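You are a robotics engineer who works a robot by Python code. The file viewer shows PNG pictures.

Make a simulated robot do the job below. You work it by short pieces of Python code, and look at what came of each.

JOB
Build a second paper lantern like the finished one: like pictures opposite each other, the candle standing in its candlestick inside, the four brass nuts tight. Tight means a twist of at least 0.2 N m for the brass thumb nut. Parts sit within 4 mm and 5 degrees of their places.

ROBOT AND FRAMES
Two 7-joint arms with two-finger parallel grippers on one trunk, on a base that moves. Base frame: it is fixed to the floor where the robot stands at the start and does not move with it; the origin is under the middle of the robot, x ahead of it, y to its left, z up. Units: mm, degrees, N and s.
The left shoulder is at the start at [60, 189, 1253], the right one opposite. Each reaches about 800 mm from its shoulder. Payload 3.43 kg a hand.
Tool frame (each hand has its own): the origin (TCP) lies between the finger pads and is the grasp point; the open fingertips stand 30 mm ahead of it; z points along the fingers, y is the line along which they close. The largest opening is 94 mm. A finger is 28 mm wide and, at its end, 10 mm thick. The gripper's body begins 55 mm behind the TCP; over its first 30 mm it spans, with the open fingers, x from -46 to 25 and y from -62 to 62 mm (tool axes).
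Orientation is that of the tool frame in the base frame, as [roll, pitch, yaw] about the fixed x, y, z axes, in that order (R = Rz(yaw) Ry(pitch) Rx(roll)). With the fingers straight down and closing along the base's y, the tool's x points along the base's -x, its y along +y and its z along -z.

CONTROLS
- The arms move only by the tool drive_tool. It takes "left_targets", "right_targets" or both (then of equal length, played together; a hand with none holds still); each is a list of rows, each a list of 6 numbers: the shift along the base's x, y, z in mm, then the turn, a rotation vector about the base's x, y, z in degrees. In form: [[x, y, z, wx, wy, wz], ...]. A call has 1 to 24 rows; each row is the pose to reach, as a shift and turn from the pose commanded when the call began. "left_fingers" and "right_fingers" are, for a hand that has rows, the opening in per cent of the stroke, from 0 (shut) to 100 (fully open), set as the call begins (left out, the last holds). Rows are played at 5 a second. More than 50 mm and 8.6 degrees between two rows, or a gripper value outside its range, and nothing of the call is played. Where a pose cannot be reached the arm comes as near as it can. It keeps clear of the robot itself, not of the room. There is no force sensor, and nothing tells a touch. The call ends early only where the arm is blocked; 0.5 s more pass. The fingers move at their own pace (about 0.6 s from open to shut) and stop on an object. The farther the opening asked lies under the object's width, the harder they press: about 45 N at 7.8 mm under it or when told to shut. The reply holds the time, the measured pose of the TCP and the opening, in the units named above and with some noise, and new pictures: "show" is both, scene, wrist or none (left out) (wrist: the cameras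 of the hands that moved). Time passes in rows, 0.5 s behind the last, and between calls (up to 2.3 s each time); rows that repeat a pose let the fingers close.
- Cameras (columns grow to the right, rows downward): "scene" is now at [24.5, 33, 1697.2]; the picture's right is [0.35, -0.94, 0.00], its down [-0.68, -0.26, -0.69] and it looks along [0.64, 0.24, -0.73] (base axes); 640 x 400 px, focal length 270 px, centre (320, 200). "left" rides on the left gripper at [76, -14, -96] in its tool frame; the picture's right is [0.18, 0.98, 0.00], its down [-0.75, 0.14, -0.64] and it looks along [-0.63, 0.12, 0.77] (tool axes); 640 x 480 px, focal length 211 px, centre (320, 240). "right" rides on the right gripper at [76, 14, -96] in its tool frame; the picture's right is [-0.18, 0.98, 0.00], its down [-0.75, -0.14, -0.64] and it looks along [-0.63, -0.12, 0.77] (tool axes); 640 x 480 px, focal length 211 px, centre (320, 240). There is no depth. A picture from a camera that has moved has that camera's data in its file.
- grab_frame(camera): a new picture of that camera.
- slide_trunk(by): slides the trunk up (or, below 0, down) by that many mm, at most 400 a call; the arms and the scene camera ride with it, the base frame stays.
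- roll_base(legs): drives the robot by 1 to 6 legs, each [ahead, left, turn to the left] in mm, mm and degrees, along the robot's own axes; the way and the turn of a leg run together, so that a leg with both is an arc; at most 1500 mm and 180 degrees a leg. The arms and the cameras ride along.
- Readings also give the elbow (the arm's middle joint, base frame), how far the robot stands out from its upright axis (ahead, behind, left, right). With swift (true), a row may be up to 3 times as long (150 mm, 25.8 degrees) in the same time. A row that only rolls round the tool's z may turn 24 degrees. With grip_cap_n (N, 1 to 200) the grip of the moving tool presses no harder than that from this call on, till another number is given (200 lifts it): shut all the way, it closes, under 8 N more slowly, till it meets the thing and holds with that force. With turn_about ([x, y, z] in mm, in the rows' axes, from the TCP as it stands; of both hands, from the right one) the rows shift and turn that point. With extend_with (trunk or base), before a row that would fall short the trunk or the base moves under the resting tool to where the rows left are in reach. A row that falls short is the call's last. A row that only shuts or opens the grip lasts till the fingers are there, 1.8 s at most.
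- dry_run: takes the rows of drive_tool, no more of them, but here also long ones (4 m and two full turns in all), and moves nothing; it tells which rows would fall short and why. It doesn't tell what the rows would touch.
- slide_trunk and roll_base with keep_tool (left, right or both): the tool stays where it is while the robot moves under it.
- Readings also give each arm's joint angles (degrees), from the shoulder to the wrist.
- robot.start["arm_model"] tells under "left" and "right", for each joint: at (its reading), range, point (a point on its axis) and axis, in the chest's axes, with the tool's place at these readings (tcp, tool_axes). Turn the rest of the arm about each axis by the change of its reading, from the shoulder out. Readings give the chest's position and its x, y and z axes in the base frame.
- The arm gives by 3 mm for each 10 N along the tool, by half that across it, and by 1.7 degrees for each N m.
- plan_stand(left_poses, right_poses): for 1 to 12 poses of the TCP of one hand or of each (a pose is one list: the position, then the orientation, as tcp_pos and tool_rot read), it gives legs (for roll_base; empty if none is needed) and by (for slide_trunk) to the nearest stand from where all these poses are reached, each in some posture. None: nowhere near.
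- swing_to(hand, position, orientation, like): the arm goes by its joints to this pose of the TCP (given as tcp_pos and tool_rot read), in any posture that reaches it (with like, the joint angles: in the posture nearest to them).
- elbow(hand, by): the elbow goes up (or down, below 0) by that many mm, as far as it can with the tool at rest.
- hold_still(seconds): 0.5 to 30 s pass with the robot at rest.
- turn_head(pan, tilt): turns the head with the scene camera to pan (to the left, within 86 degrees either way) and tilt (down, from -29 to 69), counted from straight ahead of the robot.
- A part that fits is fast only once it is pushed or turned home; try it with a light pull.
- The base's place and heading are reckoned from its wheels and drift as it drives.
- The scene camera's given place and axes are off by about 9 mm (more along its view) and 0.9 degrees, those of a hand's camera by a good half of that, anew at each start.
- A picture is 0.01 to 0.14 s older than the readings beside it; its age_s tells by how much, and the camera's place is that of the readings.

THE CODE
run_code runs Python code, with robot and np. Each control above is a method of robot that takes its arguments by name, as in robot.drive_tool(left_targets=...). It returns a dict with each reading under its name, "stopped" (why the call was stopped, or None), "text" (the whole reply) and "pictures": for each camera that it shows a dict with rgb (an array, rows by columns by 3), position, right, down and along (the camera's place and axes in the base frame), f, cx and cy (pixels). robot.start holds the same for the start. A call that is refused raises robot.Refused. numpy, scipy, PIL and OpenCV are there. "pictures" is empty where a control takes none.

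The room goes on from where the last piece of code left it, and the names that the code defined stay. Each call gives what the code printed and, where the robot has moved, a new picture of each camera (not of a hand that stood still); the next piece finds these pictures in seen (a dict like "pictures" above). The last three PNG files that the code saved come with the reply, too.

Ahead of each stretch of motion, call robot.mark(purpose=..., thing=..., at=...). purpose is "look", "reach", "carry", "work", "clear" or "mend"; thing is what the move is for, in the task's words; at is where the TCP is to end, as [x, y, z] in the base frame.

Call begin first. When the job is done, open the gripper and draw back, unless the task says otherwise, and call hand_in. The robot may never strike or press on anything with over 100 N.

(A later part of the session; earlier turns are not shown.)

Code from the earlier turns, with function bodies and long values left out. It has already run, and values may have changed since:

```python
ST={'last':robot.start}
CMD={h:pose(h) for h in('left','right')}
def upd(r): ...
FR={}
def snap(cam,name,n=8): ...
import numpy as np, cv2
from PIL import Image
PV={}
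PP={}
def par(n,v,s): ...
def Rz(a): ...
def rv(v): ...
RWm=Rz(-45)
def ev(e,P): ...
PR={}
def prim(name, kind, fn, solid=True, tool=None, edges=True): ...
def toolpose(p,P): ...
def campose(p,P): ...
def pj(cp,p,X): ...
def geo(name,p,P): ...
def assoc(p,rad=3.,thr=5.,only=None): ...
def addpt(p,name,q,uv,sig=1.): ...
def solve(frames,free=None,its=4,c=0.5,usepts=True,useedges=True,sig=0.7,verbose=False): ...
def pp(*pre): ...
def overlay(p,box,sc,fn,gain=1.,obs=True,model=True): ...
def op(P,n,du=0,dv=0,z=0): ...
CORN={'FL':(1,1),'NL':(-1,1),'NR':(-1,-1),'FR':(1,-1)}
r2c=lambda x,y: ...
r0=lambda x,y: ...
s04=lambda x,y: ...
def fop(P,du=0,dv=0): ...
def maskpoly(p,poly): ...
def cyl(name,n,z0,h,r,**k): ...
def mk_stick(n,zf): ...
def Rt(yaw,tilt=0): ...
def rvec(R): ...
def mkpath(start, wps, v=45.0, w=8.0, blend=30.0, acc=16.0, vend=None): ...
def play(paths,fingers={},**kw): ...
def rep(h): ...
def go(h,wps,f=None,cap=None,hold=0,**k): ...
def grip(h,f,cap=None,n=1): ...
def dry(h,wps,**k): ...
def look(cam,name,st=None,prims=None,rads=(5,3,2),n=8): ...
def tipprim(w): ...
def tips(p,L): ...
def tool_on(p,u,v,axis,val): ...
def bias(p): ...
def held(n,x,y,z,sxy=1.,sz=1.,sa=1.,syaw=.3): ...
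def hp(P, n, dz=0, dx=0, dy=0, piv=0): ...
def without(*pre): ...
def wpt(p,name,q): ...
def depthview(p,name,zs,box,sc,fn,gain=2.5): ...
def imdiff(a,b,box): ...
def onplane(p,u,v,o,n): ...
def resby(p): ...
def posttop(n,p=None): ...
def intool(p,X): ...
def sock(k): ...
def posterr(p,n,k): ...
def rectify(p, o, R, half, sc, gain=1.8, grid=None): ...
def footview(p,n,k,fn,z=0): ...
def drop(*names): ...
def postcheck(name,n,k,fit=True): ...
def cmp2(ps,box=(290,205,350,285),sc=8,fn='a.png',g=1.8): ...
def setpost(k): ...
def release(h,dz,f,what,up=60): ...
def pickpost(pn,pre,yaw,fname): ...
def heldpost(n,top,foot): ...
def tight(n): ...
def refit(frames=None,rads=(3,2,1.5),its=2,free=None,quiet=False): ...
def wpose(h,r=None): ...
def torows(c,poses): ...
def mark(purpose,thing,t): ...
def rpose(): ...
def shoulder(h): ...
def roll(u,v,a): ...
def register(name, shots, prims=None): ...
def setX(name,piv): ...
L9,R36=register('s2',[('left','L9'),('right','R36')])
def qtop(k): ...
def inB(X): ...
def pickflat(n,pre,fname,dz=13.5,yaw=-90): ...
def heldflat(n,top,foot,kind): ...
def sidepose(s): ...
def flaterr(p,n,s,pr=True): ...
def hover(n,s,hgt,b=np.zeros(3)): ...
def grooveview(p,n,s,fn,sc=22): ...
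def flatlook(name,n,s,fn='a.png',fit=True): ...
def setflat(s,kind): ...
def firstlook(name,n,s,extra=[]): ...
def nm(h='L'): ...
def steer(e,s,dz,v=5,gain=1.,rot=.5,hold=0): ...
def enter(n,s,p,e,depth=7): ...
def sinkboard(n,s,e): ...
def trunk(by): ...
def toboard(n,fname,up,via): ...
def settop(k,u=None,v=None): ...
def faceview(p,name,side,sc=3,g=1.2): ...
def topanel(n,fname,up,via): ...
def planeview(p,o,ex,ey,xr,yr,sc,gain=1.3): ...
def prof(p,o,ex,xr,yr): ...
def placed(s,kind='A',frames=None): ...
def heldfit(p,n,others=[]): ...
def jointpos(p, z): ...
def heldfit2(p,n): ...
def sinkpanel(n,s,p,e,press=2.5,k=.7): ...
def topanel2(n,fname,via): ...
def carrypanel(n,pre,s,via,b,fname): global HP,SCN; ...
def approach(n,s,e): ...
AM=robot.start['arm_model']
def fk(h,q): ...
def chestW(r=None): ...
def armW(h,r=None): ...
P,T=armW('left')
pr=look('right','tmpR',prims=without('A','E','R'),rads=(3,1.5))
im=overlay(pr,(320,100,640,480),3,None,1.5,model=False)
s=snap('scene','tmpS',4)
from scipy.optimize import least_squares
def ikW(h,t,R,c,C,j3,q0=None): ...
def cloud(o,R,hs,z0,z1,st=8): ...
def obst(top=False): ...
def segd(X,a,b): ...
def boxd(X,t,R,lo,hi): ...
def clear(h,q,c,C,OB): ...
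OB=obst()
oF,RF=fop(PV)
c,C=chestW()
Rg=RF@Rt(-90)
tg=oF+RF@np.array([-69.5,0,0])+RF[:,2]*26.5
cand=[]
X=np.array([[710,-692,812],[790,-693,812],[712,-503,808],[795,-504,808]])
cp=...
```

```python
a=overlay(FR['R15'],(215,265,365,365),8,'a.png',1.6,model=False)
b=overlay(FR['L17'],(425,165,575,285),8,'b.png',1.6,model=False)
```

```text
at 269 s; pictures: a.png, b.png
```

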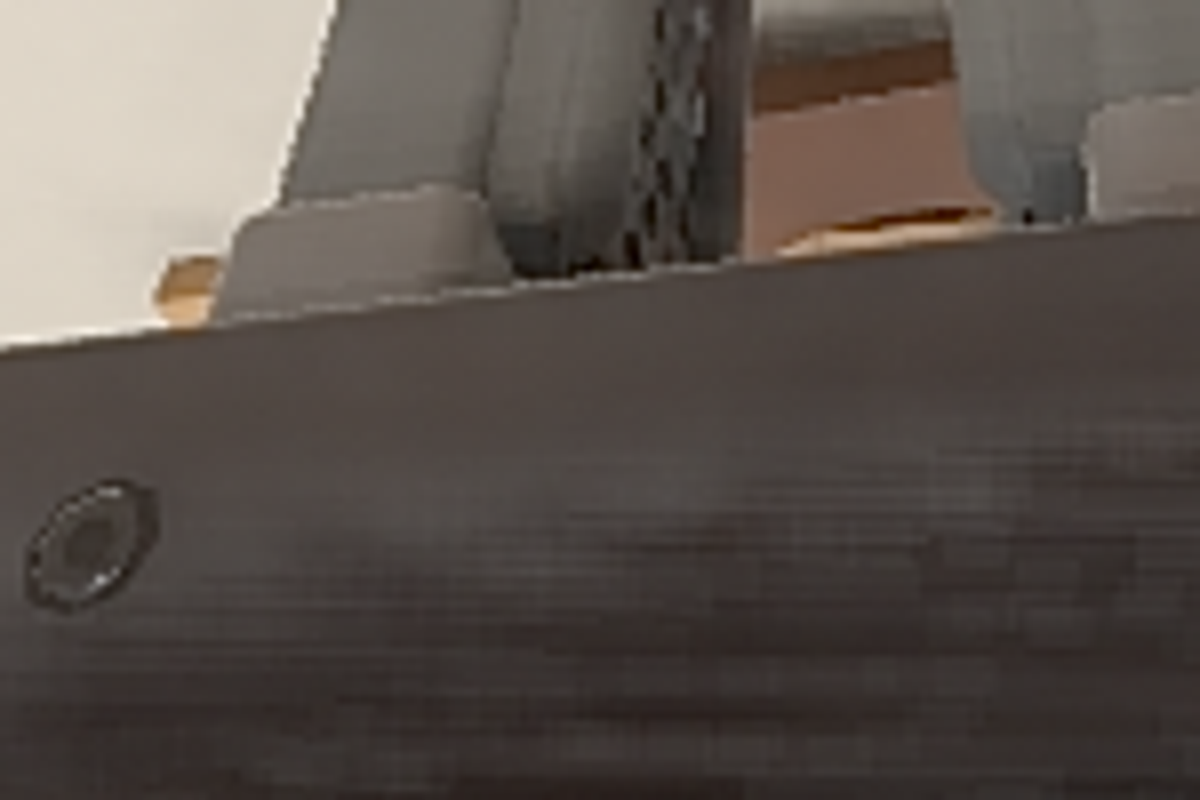

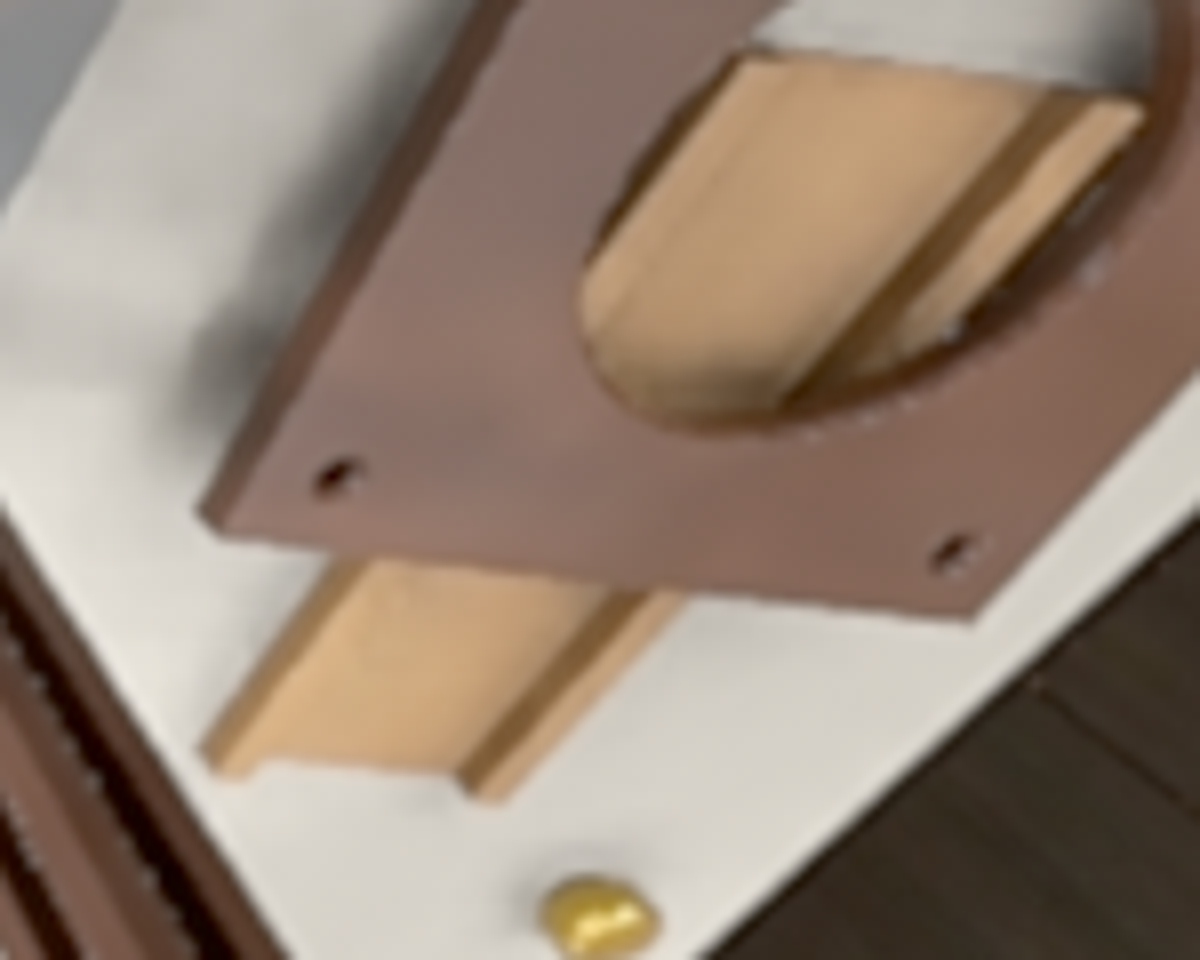

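```python
c,R=CMD['left'];bl=np.array([1.,4.3,2.2])
tg=oF+RF@np.array([-68.85,0,34.]);print(tg)
up=RF[:,2]
wp=[(c+[0,0,75],R,35),(np.r_[tg[0]-8,tg[1]+6,1150],Rg),(tg+up*70+[0,0,95]-bl,Rg)]
r=dry('left',wp,blend=35)
print([clear('left',ikW('left',t_,R_,*chestW(),20)[0],*chestW(),OB)['own'] for t_,R_ in mkpath(CMD['left'],wp,blend=35)[2::2]])
if r['text'].startswith('every'):
    mark('reach','top frame',tg)
    go('left',wp,f=50,blend=35)
    trunk(-95)
    L41=look('left','L41');print(bias(L41));_=overlay(L41,(200,0,640,300),2.9,'a.png',1.5)
```

```text
[ 680.0345172  -519.57498112  842.40140821]
every row is in reach
[{'fore': 224, 'upper': 367, 'wrist': 128, 'body': 110, 'cam': 133}, {'fore': 226, 'upper': 376, 'wrist': 128, 'body': 117, 'cam': 140}, {'fore': 224, 'upper': 374, 'wrist': 125, 'body': 117, 'cam': 146}, {'fore': 226, 'upper': 372, 'wrist': 128, 'body': 117, 'cam': 144}, {'fore': 233, 'upper': 370, 'wrist': 138, 'body': 118, 'cam': 135}, {'fore': 244, 'upper': 368, 'wrist': 153, 'body': 124, 'cam': 137}, {'fore': 228, 'upper': 347, 'wrist': 147, 'body': 110, 'cam': 131}, {'fore': 162, 'upper': 274, 'wrist': 90, 'body': 53, 'cam': 80}, {'fore': 134, 'upper': 238, 'wrist': 71, 'body': 46, 'cam': 69}]
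t=273.6 left W [ 678.7 -513.2 1006.7] -cmd [0.1 4.7 1.8] [ 0.15  0.34 -0.1 ] w 49.9 q [-23.3, 71.0, 16.6, 65.4, 7.4, 23.3, -44.9] chest z 1413.0
trunk None -92.4 [-891.0, 99.0]
t=275.4 left W [ 678.  -514.1  912.3] -cmd [-0.6  3.9 -0.2] [0.05 0.34 0.2 ] w 49.9 q [-23.4, 73.0, 12.4, 68.4, 7.7, 22.5, -45.0] chest z 1320.6
t=275.4 right W [ 234.9 -798.6 1236.2] -cmd [ 2.1  4.7 -1.1] [-0.31  0.06  0.09] w 46.1 q [56.8, 14.3, 7.1, 113.4, 0.1, 45.0, -79.5] chest z 1320.6
L41 {'L41': (763, 0.29)} [np.float64(0.36), np.float64(-0.03), np.float64(-0.37), np.float64(-0.03), np.float64(-0.09), np.float64(-0.08)]
(array([ 0.03047733,  4.5965963 , -0.76353639]), array([0.00974688, 0.2817369 , 0.07514789]))
at 275 s; pictures: scene, right, left, a.png
```

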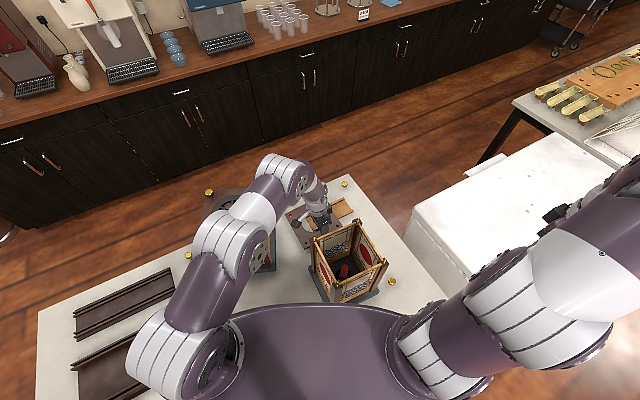

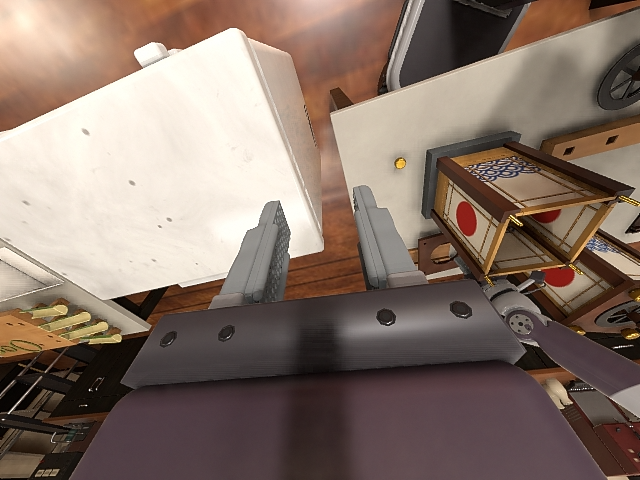

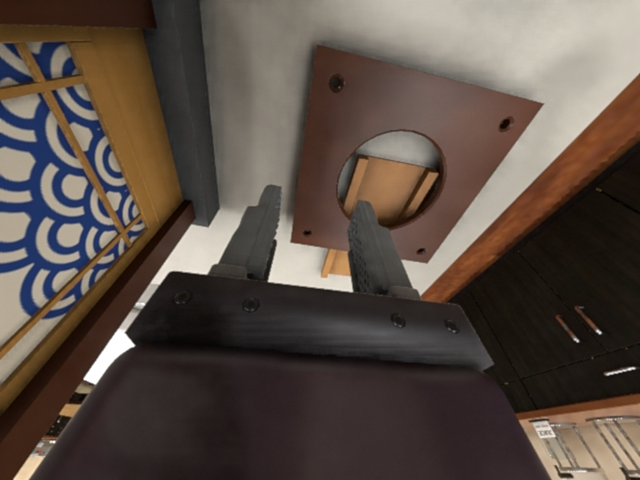

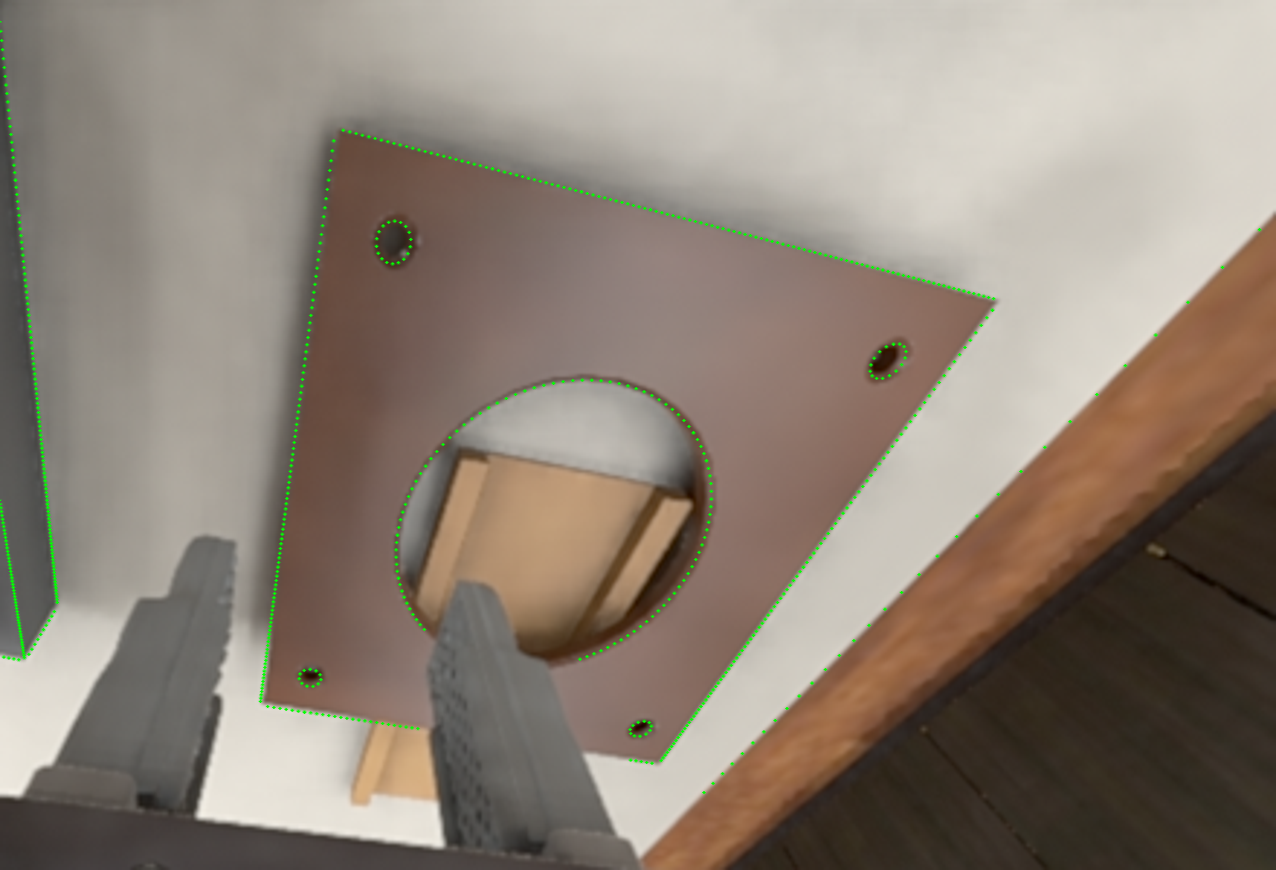

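```python
for k,v,s in(('u',751,3),('v',-598,3),('a',-1,1),('w',36,2),('r',5,1.5),('L',94,3),('h',10.5,2),('f',3,2)): par('U.'+k,v,s)
for i,sg in enumerate((-1,1)):
    prim(f'U.r{i}','box',lambda P,sg=sg:(op(P,'U')[0]+op(P,'U')[1]@np.array([sg*P['U.w'],0,0]),op(P,'U')[1],(P['U.r'],P['U.L'],P['U.h'])),solid=False)
# the frame hides the rails except through its hole and beyond its edge
def restobs(p,rad):
    sv=p['prims'];p['prims']=[x for x in sv if not x.startswith('F.')]+['U.r0','U.r1'];assoc(p,rad,only=('U.',),thr=4);p['prims']=sv
    c=campose(p,PV)[0];o,R=fop(PV);new=[]
    for ob in p['obs']:
        if not ob[0].startswith('U.'): new.append(ob);continue
        og,Rr,S=geo(ob[0],p,PV);X=og+(ob[1]*S)@Rr.T;a=(c-o)@R;Y=(X-o)@R;m=np.ones(len(X),bool);inside=np.ones(len(X),bool);outside=np.ones(len(X),bool)
        for z in(0,PV['F.h']):
            Z=a+(Y-a)*((z-a[2])/(Y[:,2]-a[2]))[:,None];inside&=np.hypot(Z[:,0],Z[:,1])<47;outside&=np.abs(Z[:,:2]).max(1)>91
        m=inside|outside
        if m.any(): new.append((ob[0],)+tuple(x[m] for x in ob[1:]))
    p['obs']=new
fs=[FR[k] for k in('L41','L127','L17','L121','L115','L124')]
refit(fs,rads=(2,1.5),free=lambda m:m.startswith(('F.','L41.')),quiet=True)
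for rad in(4,3,2,1.5,1.5):
    for p in fs: restobs(p,rad)
    s=solve(fs,free=lambda m:m.startswith('U.'),its=3)
pp('U.','F.')
sv=L41['prims'];L41['prims']=['U.r0','U.r1','F.hole'];_=overlay(L41,(325,115,460,245),8,'a.png',1.6);L41['prims']=sv
```

```text
F.u=749.37(0.15)  F.v=-524.03(0.10)  F.a=-1.32(0.06)  F.s=87.95(0.08)  F.z=7.60(0.30)  F.h=10.95(0.22)  F.r=50.45(0.11)  F.k=4.26(0.13)  F.tu=-0.53(0.07)  F.tv=5.06(0.11)  F.p=69.94(0.13)  U.u=751.95(0.14)  U.v=-598.16(0.37)  U.a=-1.19(0.06)  U.w=35.15(0.08)  U.r=4.94(0.10)  U.L=94.75(0.36)  U.h=9.53(0.19)  U.f=3.00(0.00)
at 275 s; pictures: a.png
```

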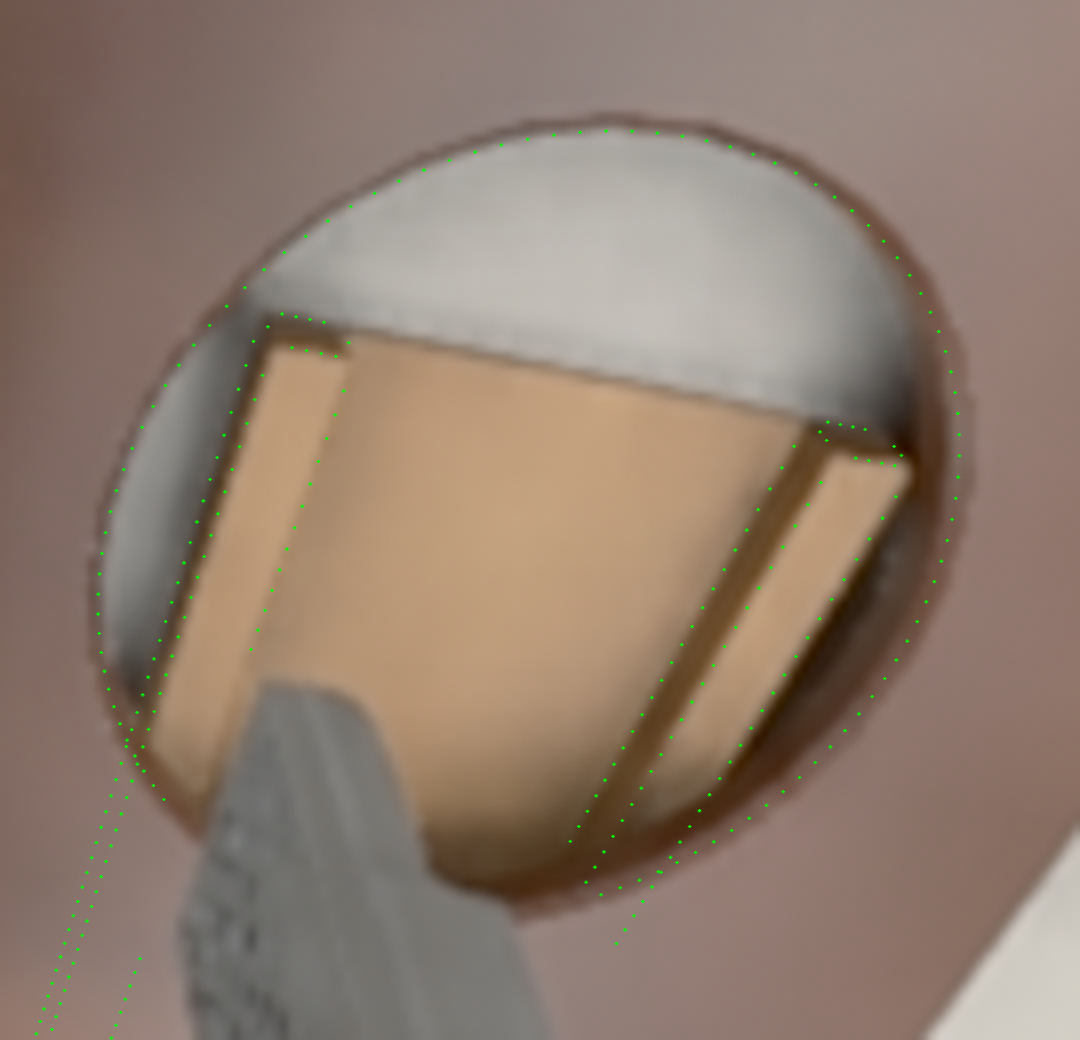

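```python
PV['F.h']=11.6;PP['F.h']=(11.6,.05);oF,RF=fop(PV);b,br=bias(L41)
GX=-(88+48.8)/2
Rg=rv(-br*.7)@RF@Rt(-90);tg=oF+RF@np.array([GX,0,36.])
go('left',[(tg+RF[:,2]*14-b*[1,1,.3],Rg),(tg-b*[1,1,.3]-[0,0,.5],Rg,7)],v=25,blend=5)
L42=look('left','L42',rads=(3,2,1.5));refit([L42,L41],rads=(1.5,),free=lambda m:m.startswith(('F.u','F.v','F.a','F.z','F.t','L42.','L41.')),quiet=True);pp('F.');print(bias(L42))
oF,RF=fop(PV);t,R=toolpose(L42,PV);print('frame centre (underside) in tool',intool(L42,oF),'rot',rvec(R.T@RF@Rt(-90)).round(2))
print('rail outer top edge in tool',[intool(L42,op(PV,'U')[0]+op(PV,'U')[1]@np.array([-40.1,dv,10])) for dv in(62,88)])
_=overlay(L42,(200,0,640,300),2.9,'a.png',1.5);_=overlay(L42,(250,150,420,290),7,'b.png',1.7,model=False)
```

```text
t=276.7 left W [ 681.2 -520.5  843. ] -cmd [ 0.6  3.5 -0.8] [0.33 0.44 0.05] w 49.9 q [-23.7, 87.7, 9.6, 55.1, 6.7, 23.6, -43.7] chest z 1320.5
L42 {'L42': (676, 0.28)} [np.float64(-0.34), np.float64(0.5), np.float64(0.04), np.float64(-0.03), np.float64(-0.13), np.float64(0.07)]
F.u=749.77(0.12)  F.v=-523.82(0.17)  F.a=-1.42(0.05)  F.s=87.95(0.08)  F.z=6.95(0.19)  F.h=11.60(0.22)  F.r=50.45(0.11)  F.k=4.26(0.13)  F.tu=-0.60(0.09)  F.tv=5.13(0.08)  F.p=69.94(0.13)
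(array([ 0.06010544,  5.38809622, -0.75286762]), array([0.22925377, 0.43109618, 0.06826622]))
frame centre (underside) in tool [-0.77 68.95 35.41] rot [-0.31 -0.31  0.14]
rail outer top edge in tool [array([-13.34,  32.62,  33.14]), array([12.57, 32.58, 30.96])]
at 277 s; pictures: scene, left, a.png, b.png
```

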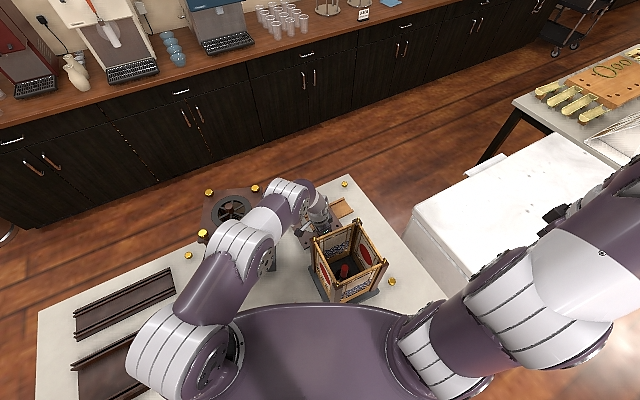

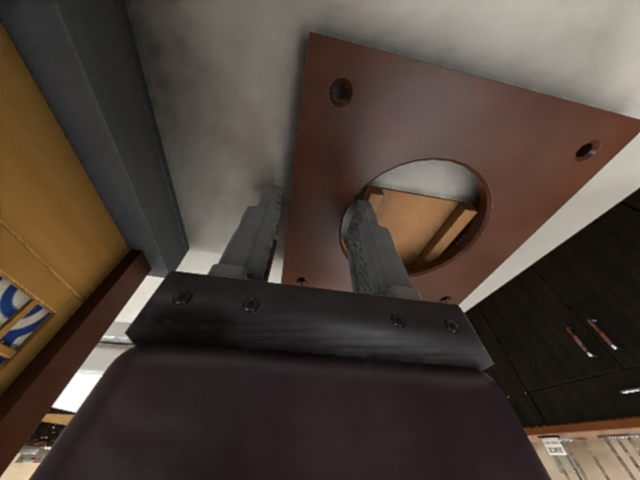

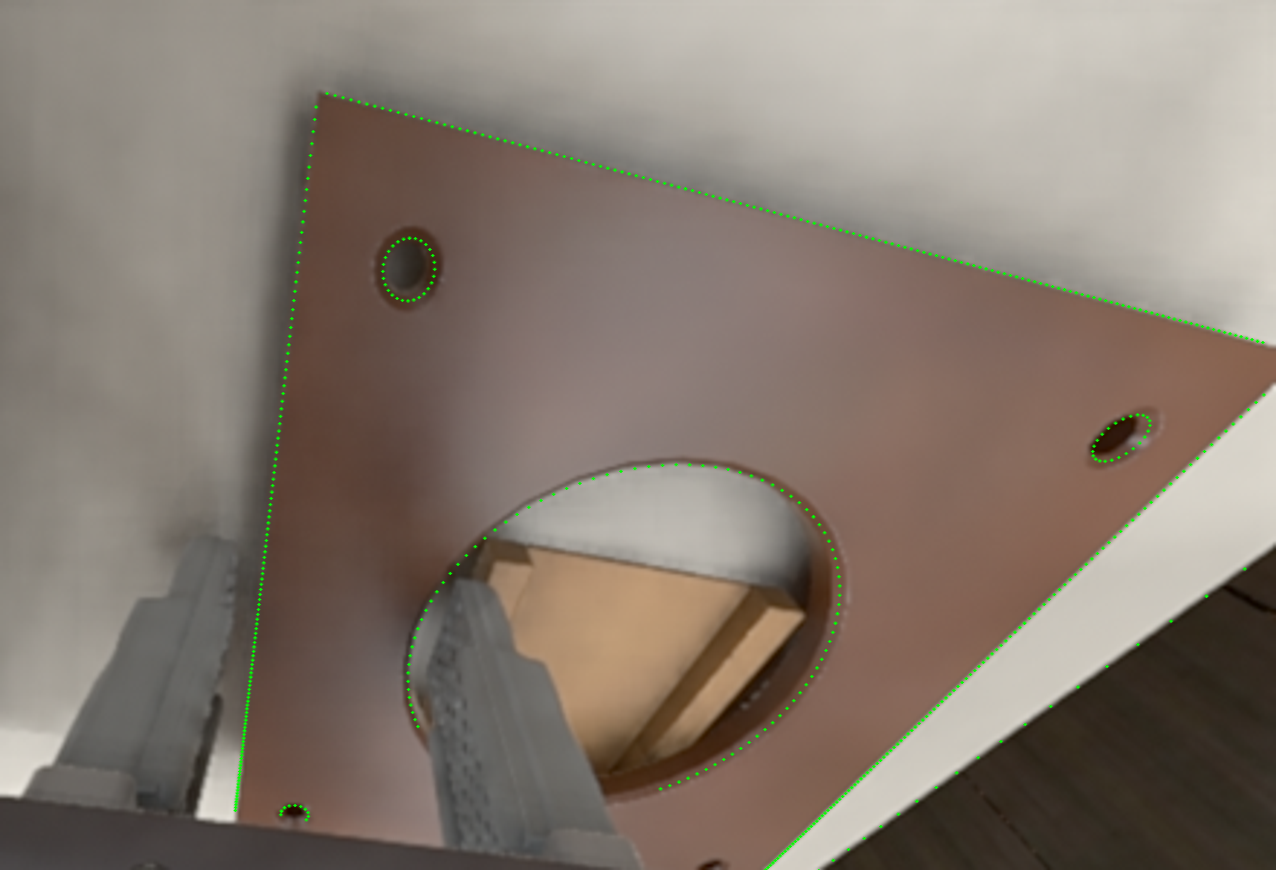

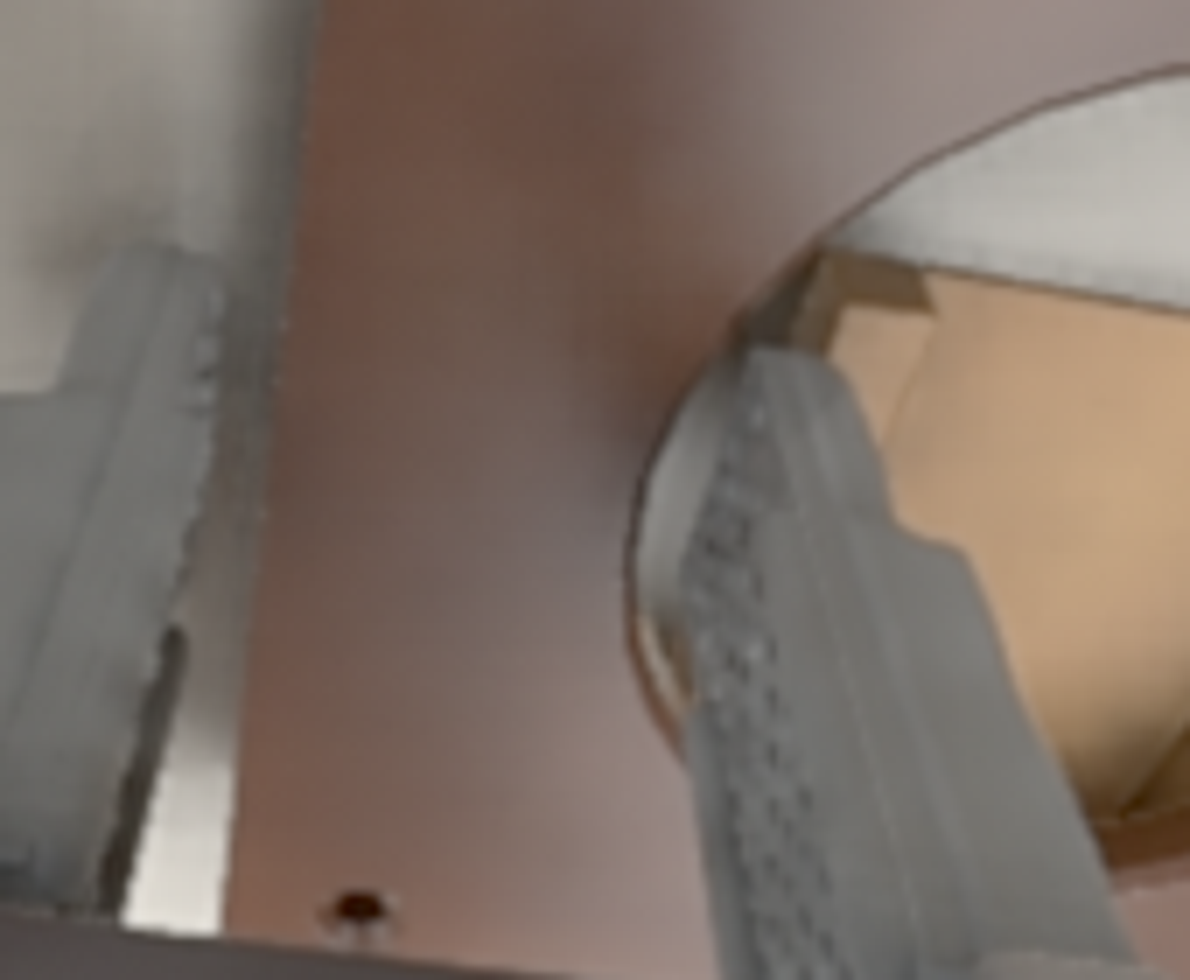

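```python
c,R=CMD['left'];d=R@np.array([-.6,.4,0]);z=R[:,2]
play({'left':[(c+d,R),(c+d,R),(c+d+z*3.2,R),(c+d+z*6.3,R)]},{'left':42})
L43=look('left','L43',rads=(3,2,1.5));print(bias(L43));print('frame centre in tool',intool(L43,fop(PV)[0]))
if intool(L43,fop(PV)[0])[2]<31.5:
    grip('left',0,n=2)
    L44=look('left','L44',prims=without('F.'),rads=(3,2,1.5));drop('L44')
    cmp2([L43,L44],(250,20,520,300),2.4,'a.png',1.7)
```

```text
t=278.1 left W [ 681.1 -521.   837.2] -cmd [ 0.   4.1 -0.4] [0.43 0.44 0.06] w 41.9 q [-23.8, 89.8, 8.7, 52.9, 6.3, 24.7, -43.3] chest z 1320.5
L43 {'L43': (668, 0.2)} [np.float64(-0.43), np.float64(0.32), np.float64(0.12), np.float64(-0.08), np.float64(-0.03), np.float64(0.04)]
(array([ 0.4593662 ,  4.32046437, -0.993102  ]), array([0.32311621, 0.4000717 , 0.08414   ]))
frame centre in tool [ 0.82 68.07 28.82]
t=278.9 left W [ 680.9 -521.   837.3] -cmd [-0.1  4.1 -0.3] [0.43 0.44 0.06] w 39.2 q [-23.8, 89.9, 8.6, 52.8, 6.2, 24.8, -43.2] chest z 1320.6
L44 {'L44': (384, 0.18)} [np.float64(-0.04), np.float64(0.67), np.float64(0.52), np.float64(-0.03), np.float64(-0.04), np.float64(0.0)]
at 279 s; pictures: scene, left, a.png
```

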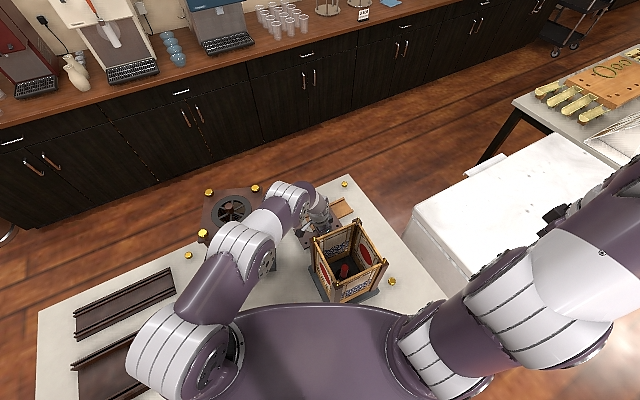

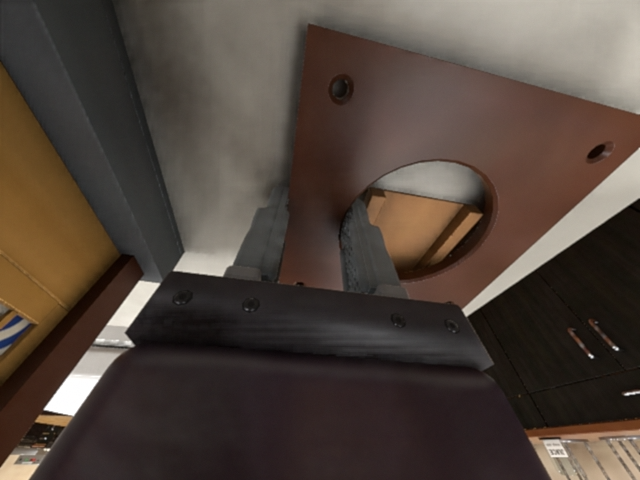

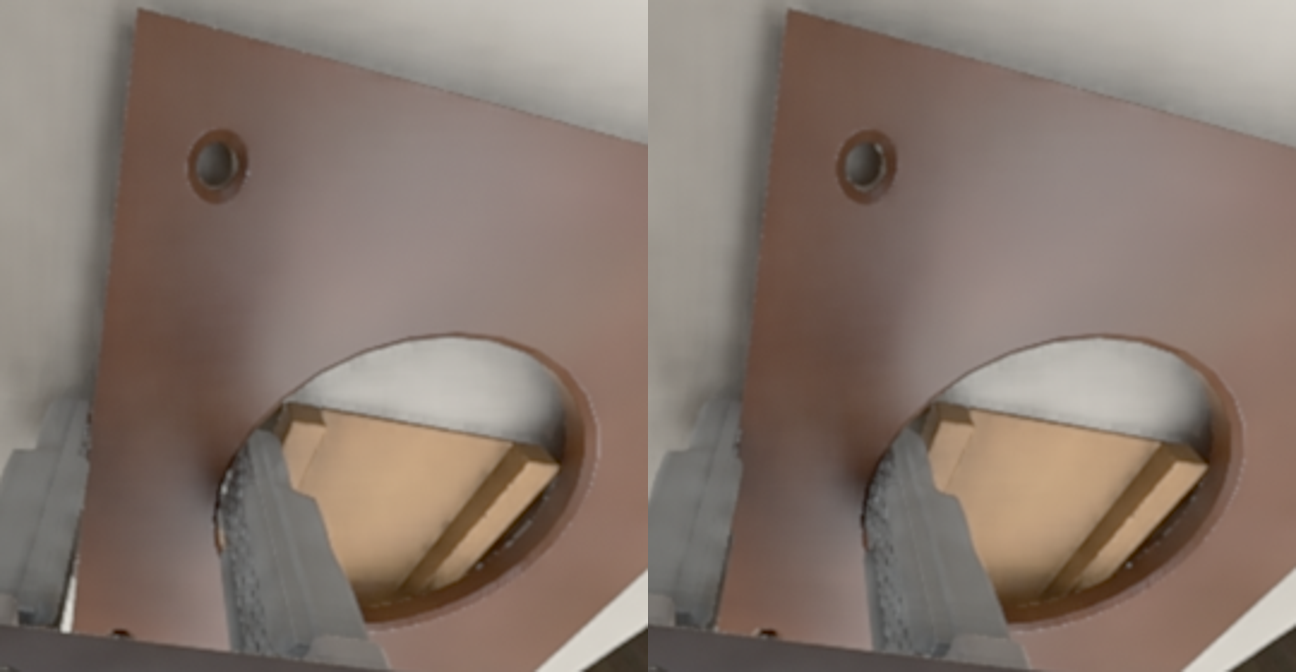

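```python
for k,v,s in(('x',.3,1),('y',68.4,1),('z',28.8,1),('rx',0,1),('ry',0,.6),('rz',0,.6)): par('GF.'+k,v,s)
RFT=Rt(-90).T
def gfp(P,du=0,dv=0):
    Q=rv([P['GF.rx'],P['GF.ry'],P['GF.rz']]);o=np.array([P['GF.x'],0,P['GF.z']])+Q@np.array([0,P['GF.y'],0]);R=Q@RFT;return o+R@np.array([du,dv,0]),R
par('F.kc',5.4,.4);par('F.rc',51.8,.6);par('F.kb',3.6,.4)
prim('GF.box','box',lambda P:(*gfp(P),(P['F.s'],P['F.s'],P['F.h'])),tool=1)
prim('GF.hole','circ',lambda P:(*gfp(P),(P['F.rc'],P['F.rc'],P['F.h'])),tool=1)
for k,(a,b) in CORN.items(): prim('GF.s'+k,'circ',lambda P,a=a,b=b:(*gfp(P,a*P['F.p'],b*P['F.p']),(P['F.kc'],P['F.kc'],P['F.h'])),tool=1)
HP=['GF.box','GF.hole']+['GF.s'+k for k in CORN];SCN=without('F.')+['U.r0','U.r1']
PR['GF.hole']['wt']=.3
c,R=CMD['left'];oB,RB=op(PV,'B');mark('carry','top frame',oB+RB@np.array([-68.4,0,0])+[0,0,1066.3+28.8-801.4])
go('left',[(c+[0,0,8],R,5),(c+[0,0,45],R,14)],acc=4,blend=2)
L45=look('left','L45',prims=SCN+HP,rads=(3,2));drop('L45')
refit([L45],rads=(4,3,2,1.5,1.2),free=lambda m:m.startswith(('GF.','L45.','F.kc','F.rc')));pp('GF.','F.kc','F.rc');print(bias(L45))
_=overlay(L45,(200,0,640,300),2.9,'a.png',1.5)
```

```text
t=280.7 left W [ 682.4 -521.7  883.1] -cmd [1.4 3.4 0.5] [0.23 0.44 0.15] w 39.2 q [-23.7, 79.5, 11.4, 61.5, 6.7, 23.5, -43.7] chest z 1320.5
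L45 {'L45': (557, 0.34)} [np.float64(0.57), np.float64(0.59), np.float64(0.16), np.float64(-0.07), np.float64(-0.07), np.float64(0.0)]
{'L45': (614, 0.17)}
GF.x=-0.29(0.09)  GF.y=68.15(0.09)  GF.z=29.22(0.78)  GF.rx=0.64(0.32)  GF.ry=-0.02(0.52)  GF.rz=0.30(0.04)  F.kc=5.07(0.16)  F.rc=52.03(0.34)
(array([1.31858943, 5.22016308, 0.30978704]), array([0.17630016, 0.400541  , 0.15185365]))
at 281 s; pictures: scene, left, a.png
```

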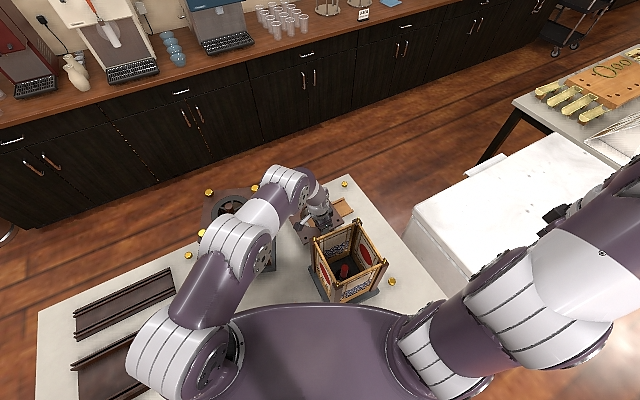

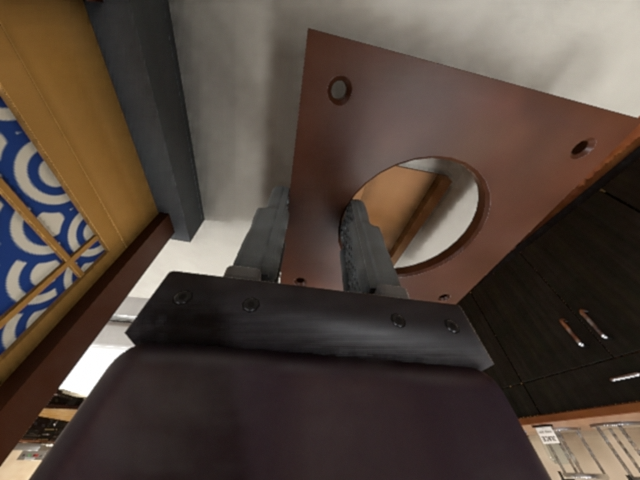

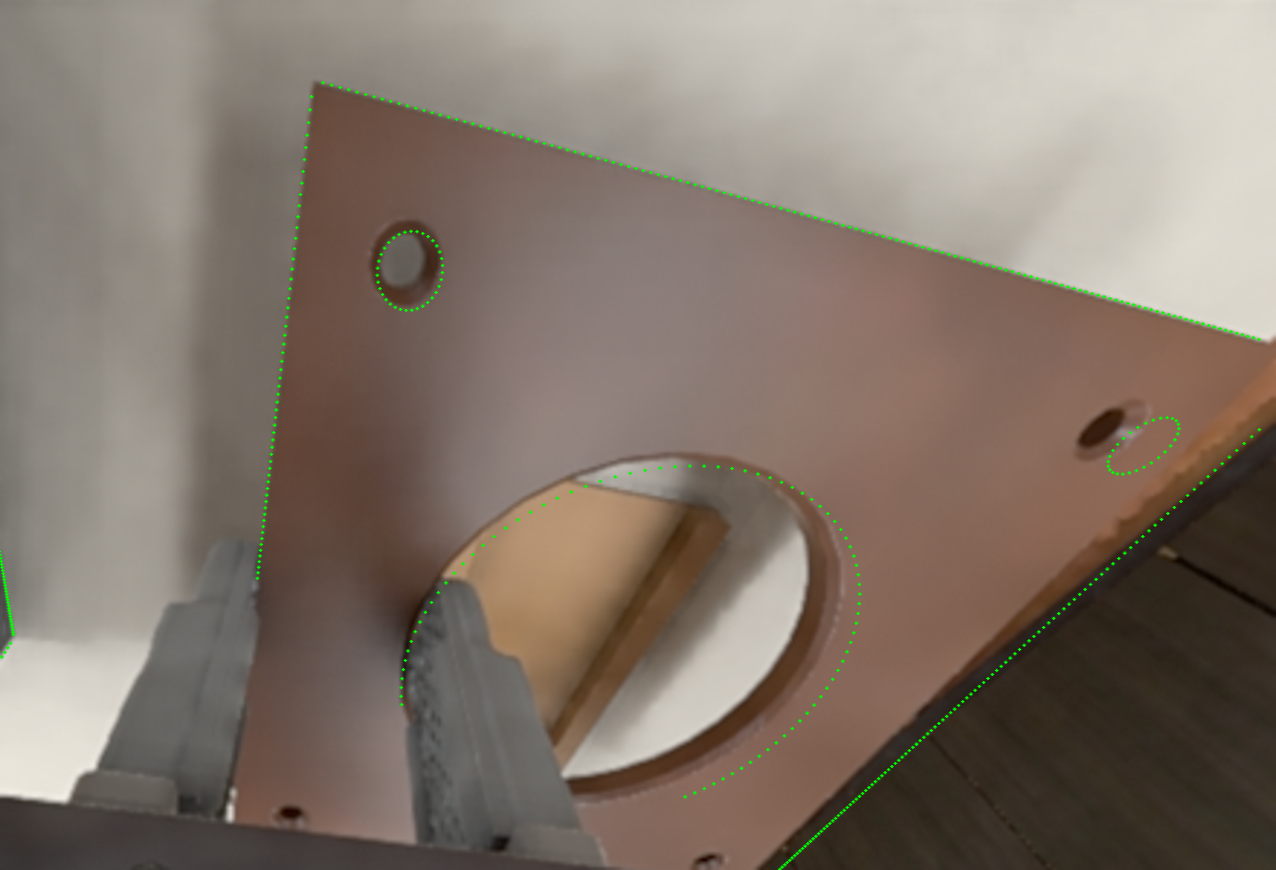

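```python
def gffit(p,pts=None,rads=(5,3,2,1.5,1.2),extra=[]):
    for k,s in(('x',3),('y',3),('z',6),('rx',6),('ry',3),('rz',2)): PP['GF.'+k]=(PV['GF.'+k],s)
    PP['F.kc']=(5.5,.2);PP['F.rc']=(51.8,.3)
    if pts:
        for k,uv in pts.items(): addpt(p,'GF.s'+k,(0,0,1),uv,.5)
        solve([p],free=lambda m:m.startswith('GF.'),useedges=False,its=6);p['pts']=[]
    refit([p]+extra,rads=rads,free=lambda m:m.startswith(('GF.','F.kc','F.rc')));pp('GF.','F.kc','F.rc')
for k in CORN: print(k,pj(campose(L45,PV),L45,wpt(L45,'GF.s'+k,(0,0,1)))[0])
gffit(L45,{'NL':(200+406/2.9,263/2.9),'FL':(200+1114/2.9,430/2.9),'NR':(200+290/2.9,817/2.9),'FR':(200+708/2.9,863/2.9)})
_=overlay(L45,(200,0,640,300),2.9,'a.png',1.5)
sv={k:PV[k] for k in PV if k.startswith('GF.')}
L44['prims']=L44['prims']+HP;PV.update({'GF.rx':0,'GF.z':28.8,'GF.ry':0});gffit(L44);PV.update(sv)
```

```text
FL [[594.09987144 154.0384253 ]]
NL [[341.36255514  93.85444794]]
NR [[300.2436     286.26660254]]
FR [[446.45360891 302.91356548]]
{'L45': (767, 0.17)}
GF.x=0.07(0.05)  GF.y=67.80(0.09)  GF.z=33.55(0.35)  GF.rx=1.26(0.14)  GF.ry=-0.60(0.10)  GF.rz=0.23(0.03)  F.kc=5.57(0.09)  F.rc=51.49(0.16)
{'L44': (693, 0.16)}
GF.x=0.76(0.08)  GF.y=67.59(0.22)  GF.z=27.11(0.63)  GF.rx=0.48(0.21)  GF.ry=-0.29(0.07)  GF.rz=0.30(0.04)  F.kc=5.46(0.10)  F.rc=51.61(0.17)
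at 281 s; pictures: a.png
```

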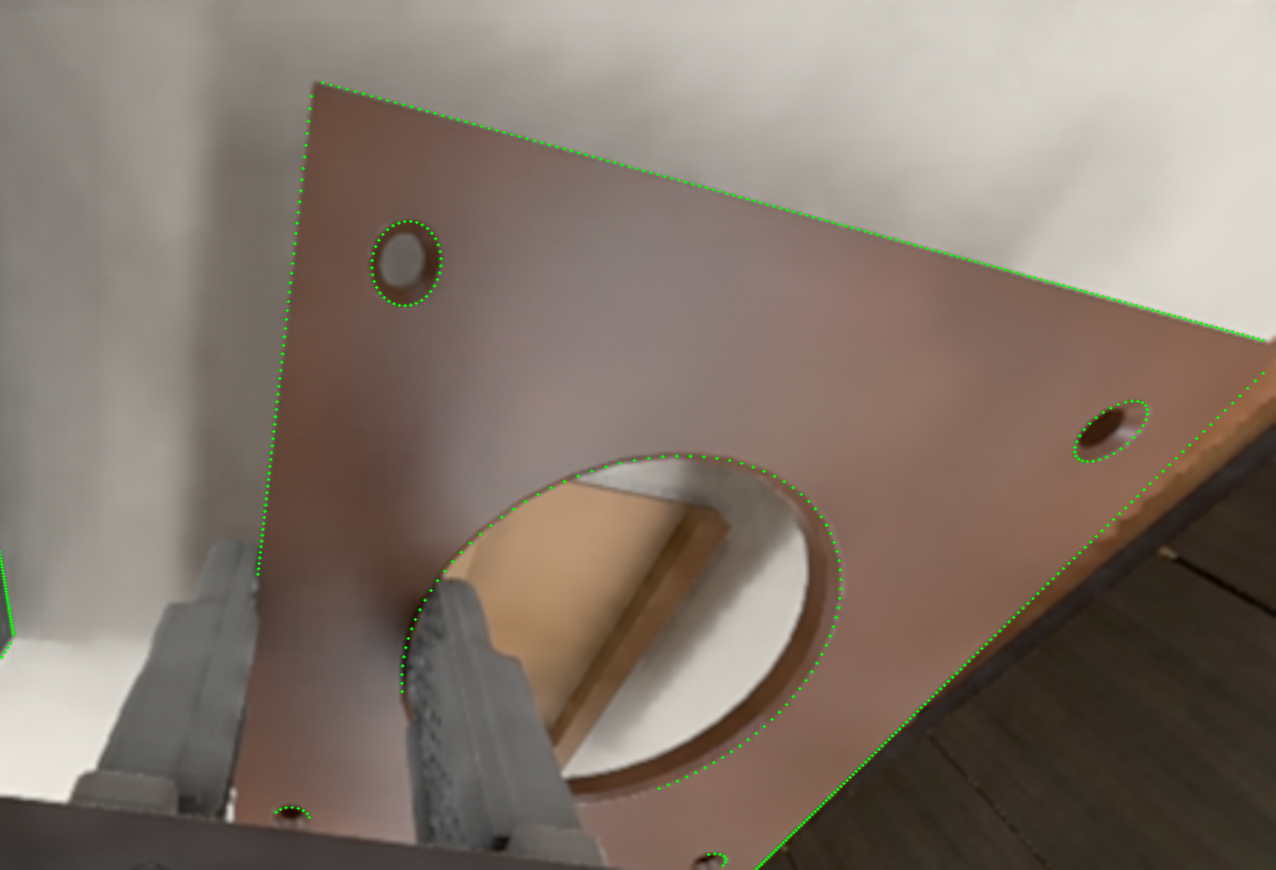

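```python
r=upd(robot.hold_still(seconds=1.0));print(r['left_width'],r['time_s'])
L46=look('left','L46',prims=SCN+HP,rads=(3,2));drop('L46');gffit(L46,rads=(3,2,1.5,1.2))
def shiftpx(a,b,box):
    A=a['img'][box[1]:box[3],box[0]:box[2]].mean(2).astype(np.float32);B=b['img'][box[1]:box[3],box[0]:box[2]].mean(2).astype(np.float32)
    M=np.eye(2,3,dtype=np.float32);cc,M=cv2.findTransformECC(A,B,M,cv2.MOTION_TRANSLATION,(3,100,1e-6),None,3);return M[:,2].round(2),round(cc,3)
print(shiftpx(L45,L46,(560,130,604,168)),shiftpx(L45,L46,(322,70,358,110)))
```

```text
39.2 281.7
L46 {'L46': (818, 0.23)} [np.float64(1.03), np.float64(0.47), np.float64(0.09), np.float64(-0.06), np.float64(-0.06), np.float64(-0.02)]
{'L46': (773, 0.2)}
GF.x=0.07(0.05)  GF.y=67.79(0.10)  GF.z=33.56(0.36)  GF.rx=1.25(0.14)  GF.ry=-0.61(0.10)  GF.rz=0.24(0.03)  F.kc=5.57(0.09)  F.rc=51.48(0.16)
(array([-0.,  0.], dtype=float32), 1.0) (array([-0. , -0.1], dtype=float32), 0.987)
at 282 s; pictures: scene
```

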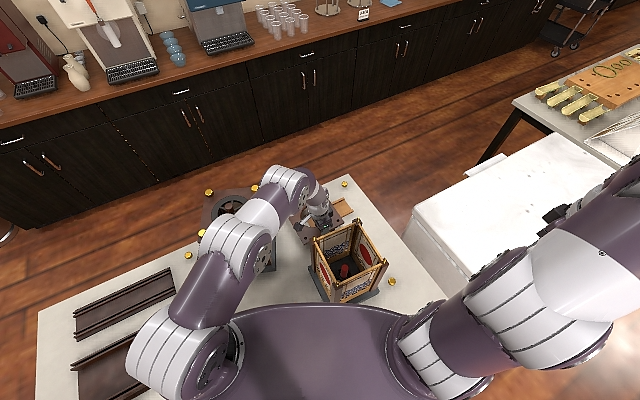

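```python
def studtip(k,p=None): return wpt(p or L9,'Q'+k+'.stud',(0,0,1))
print({k:studtip(k).round(1) for k in CORN})
def framegoal(zund):
    S=np.array([studtip(k) for k in CORN]);m=S.mean(0);oB,RB=op(PV,'B');L=np.array([[a,b] for a,b in CORN.values()],float);D=((S-m)@RB)[:,:2]
    a=np.degrees(np.arctan2((L[:,0]*D[:,1]-L[:,1]*D[:,0]).sum(),(L*D).sum()));Rf=RB@Rz(a);o,Rg=gfp(PV);R=Rf@Rg.T
    return np.r_[m[:2],zund]-R@o,R
tp,Rp=framegoal(1097);b=np.array([1,4.6,.5]);Rp=rv([-.15,-.3,-.1])@Rp;tp=tp-b;print(tp)
c,R=CMD['left']
wp=[(np.r_[c[:2],1010],R,32),(np.r_[c[0]-8,c[1]+4,1152],Rp,32),(np.r_[tp[:2],1152],Rp,32),(tp,Rp,10)]
r=dry('left',wp,blend=30,acc=6)
if r['text'].startswith('every'):
    go('left',wp,blend=30,acc=6,v=32)
    L47=look('left','L47',prims=SCN+HP,rads=(4,3,2));drop('L47');gffit(L47,rads=(3,2,1.5,1.2));print(bias(L47))
    R47=look('right','R47',prims=without('A','E','R','U'),rads=(3,2,1.5));drop('R47')
    _=overlay(L47,(200,0,640,300),2.9,'a.png',1.5);_=overlay(R47,(420,110,640,310),5.5,'b.png',1.5,model=False)
```

```text
{'FL': array([ 564.7, -428.8, 1088. ]), 'NL': array([ 425.1, -418.1, 1087.9]), 'NR': array([ 413.4, -557.4, 1087.9]), 'FR': array([ 553.3, -568.8, 1087.9])}
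[ 419.77912736 -492.77966663 1130.05065053]
every row is in reach
t=286.9 left W [ 418.9 -489.3 1129.3] -cmd [-0.8  3.5 -0.8] [ 0.06  0.46 -0.15] w 39.2 q [-57.8, 25.1, 19.0, 106.7, -2.2, 29.4, -5.0] chest z 1319.7
L47 {'L47': (562, 0.18)} [np.float64(-0.11), np.float64(0.04), np.float64(-0.14), np.float64(-0.03), np.float64(0.01), np.float64(0.04)]
{'L47': (554, 0.13)}
GF.x=0.05(0.04)  GF.y=67.94(0.06)  GF.z=34.35(0.35)  GF.rx=1.00(0.14)  GF.ry=-0.52(0.08)  GF.rz=0.22(0.03)  F.kc=5.51(0.09)  F.rc=51.73(0.12)
(array([-1.18493439,  4.53441298, -0.86983566]), array([ 0.08420372,  0.47692876, -0.10154902]))
R47 {'R47': (948, 0.16)} [np.float64(-0.55), np.float64(-0.05), np.float64(0.18), np.float64(-0.0), np.float64(-0.03), np.float64(0.0)]
at 287 s; pictures: scene, left, a.png, b.png
```

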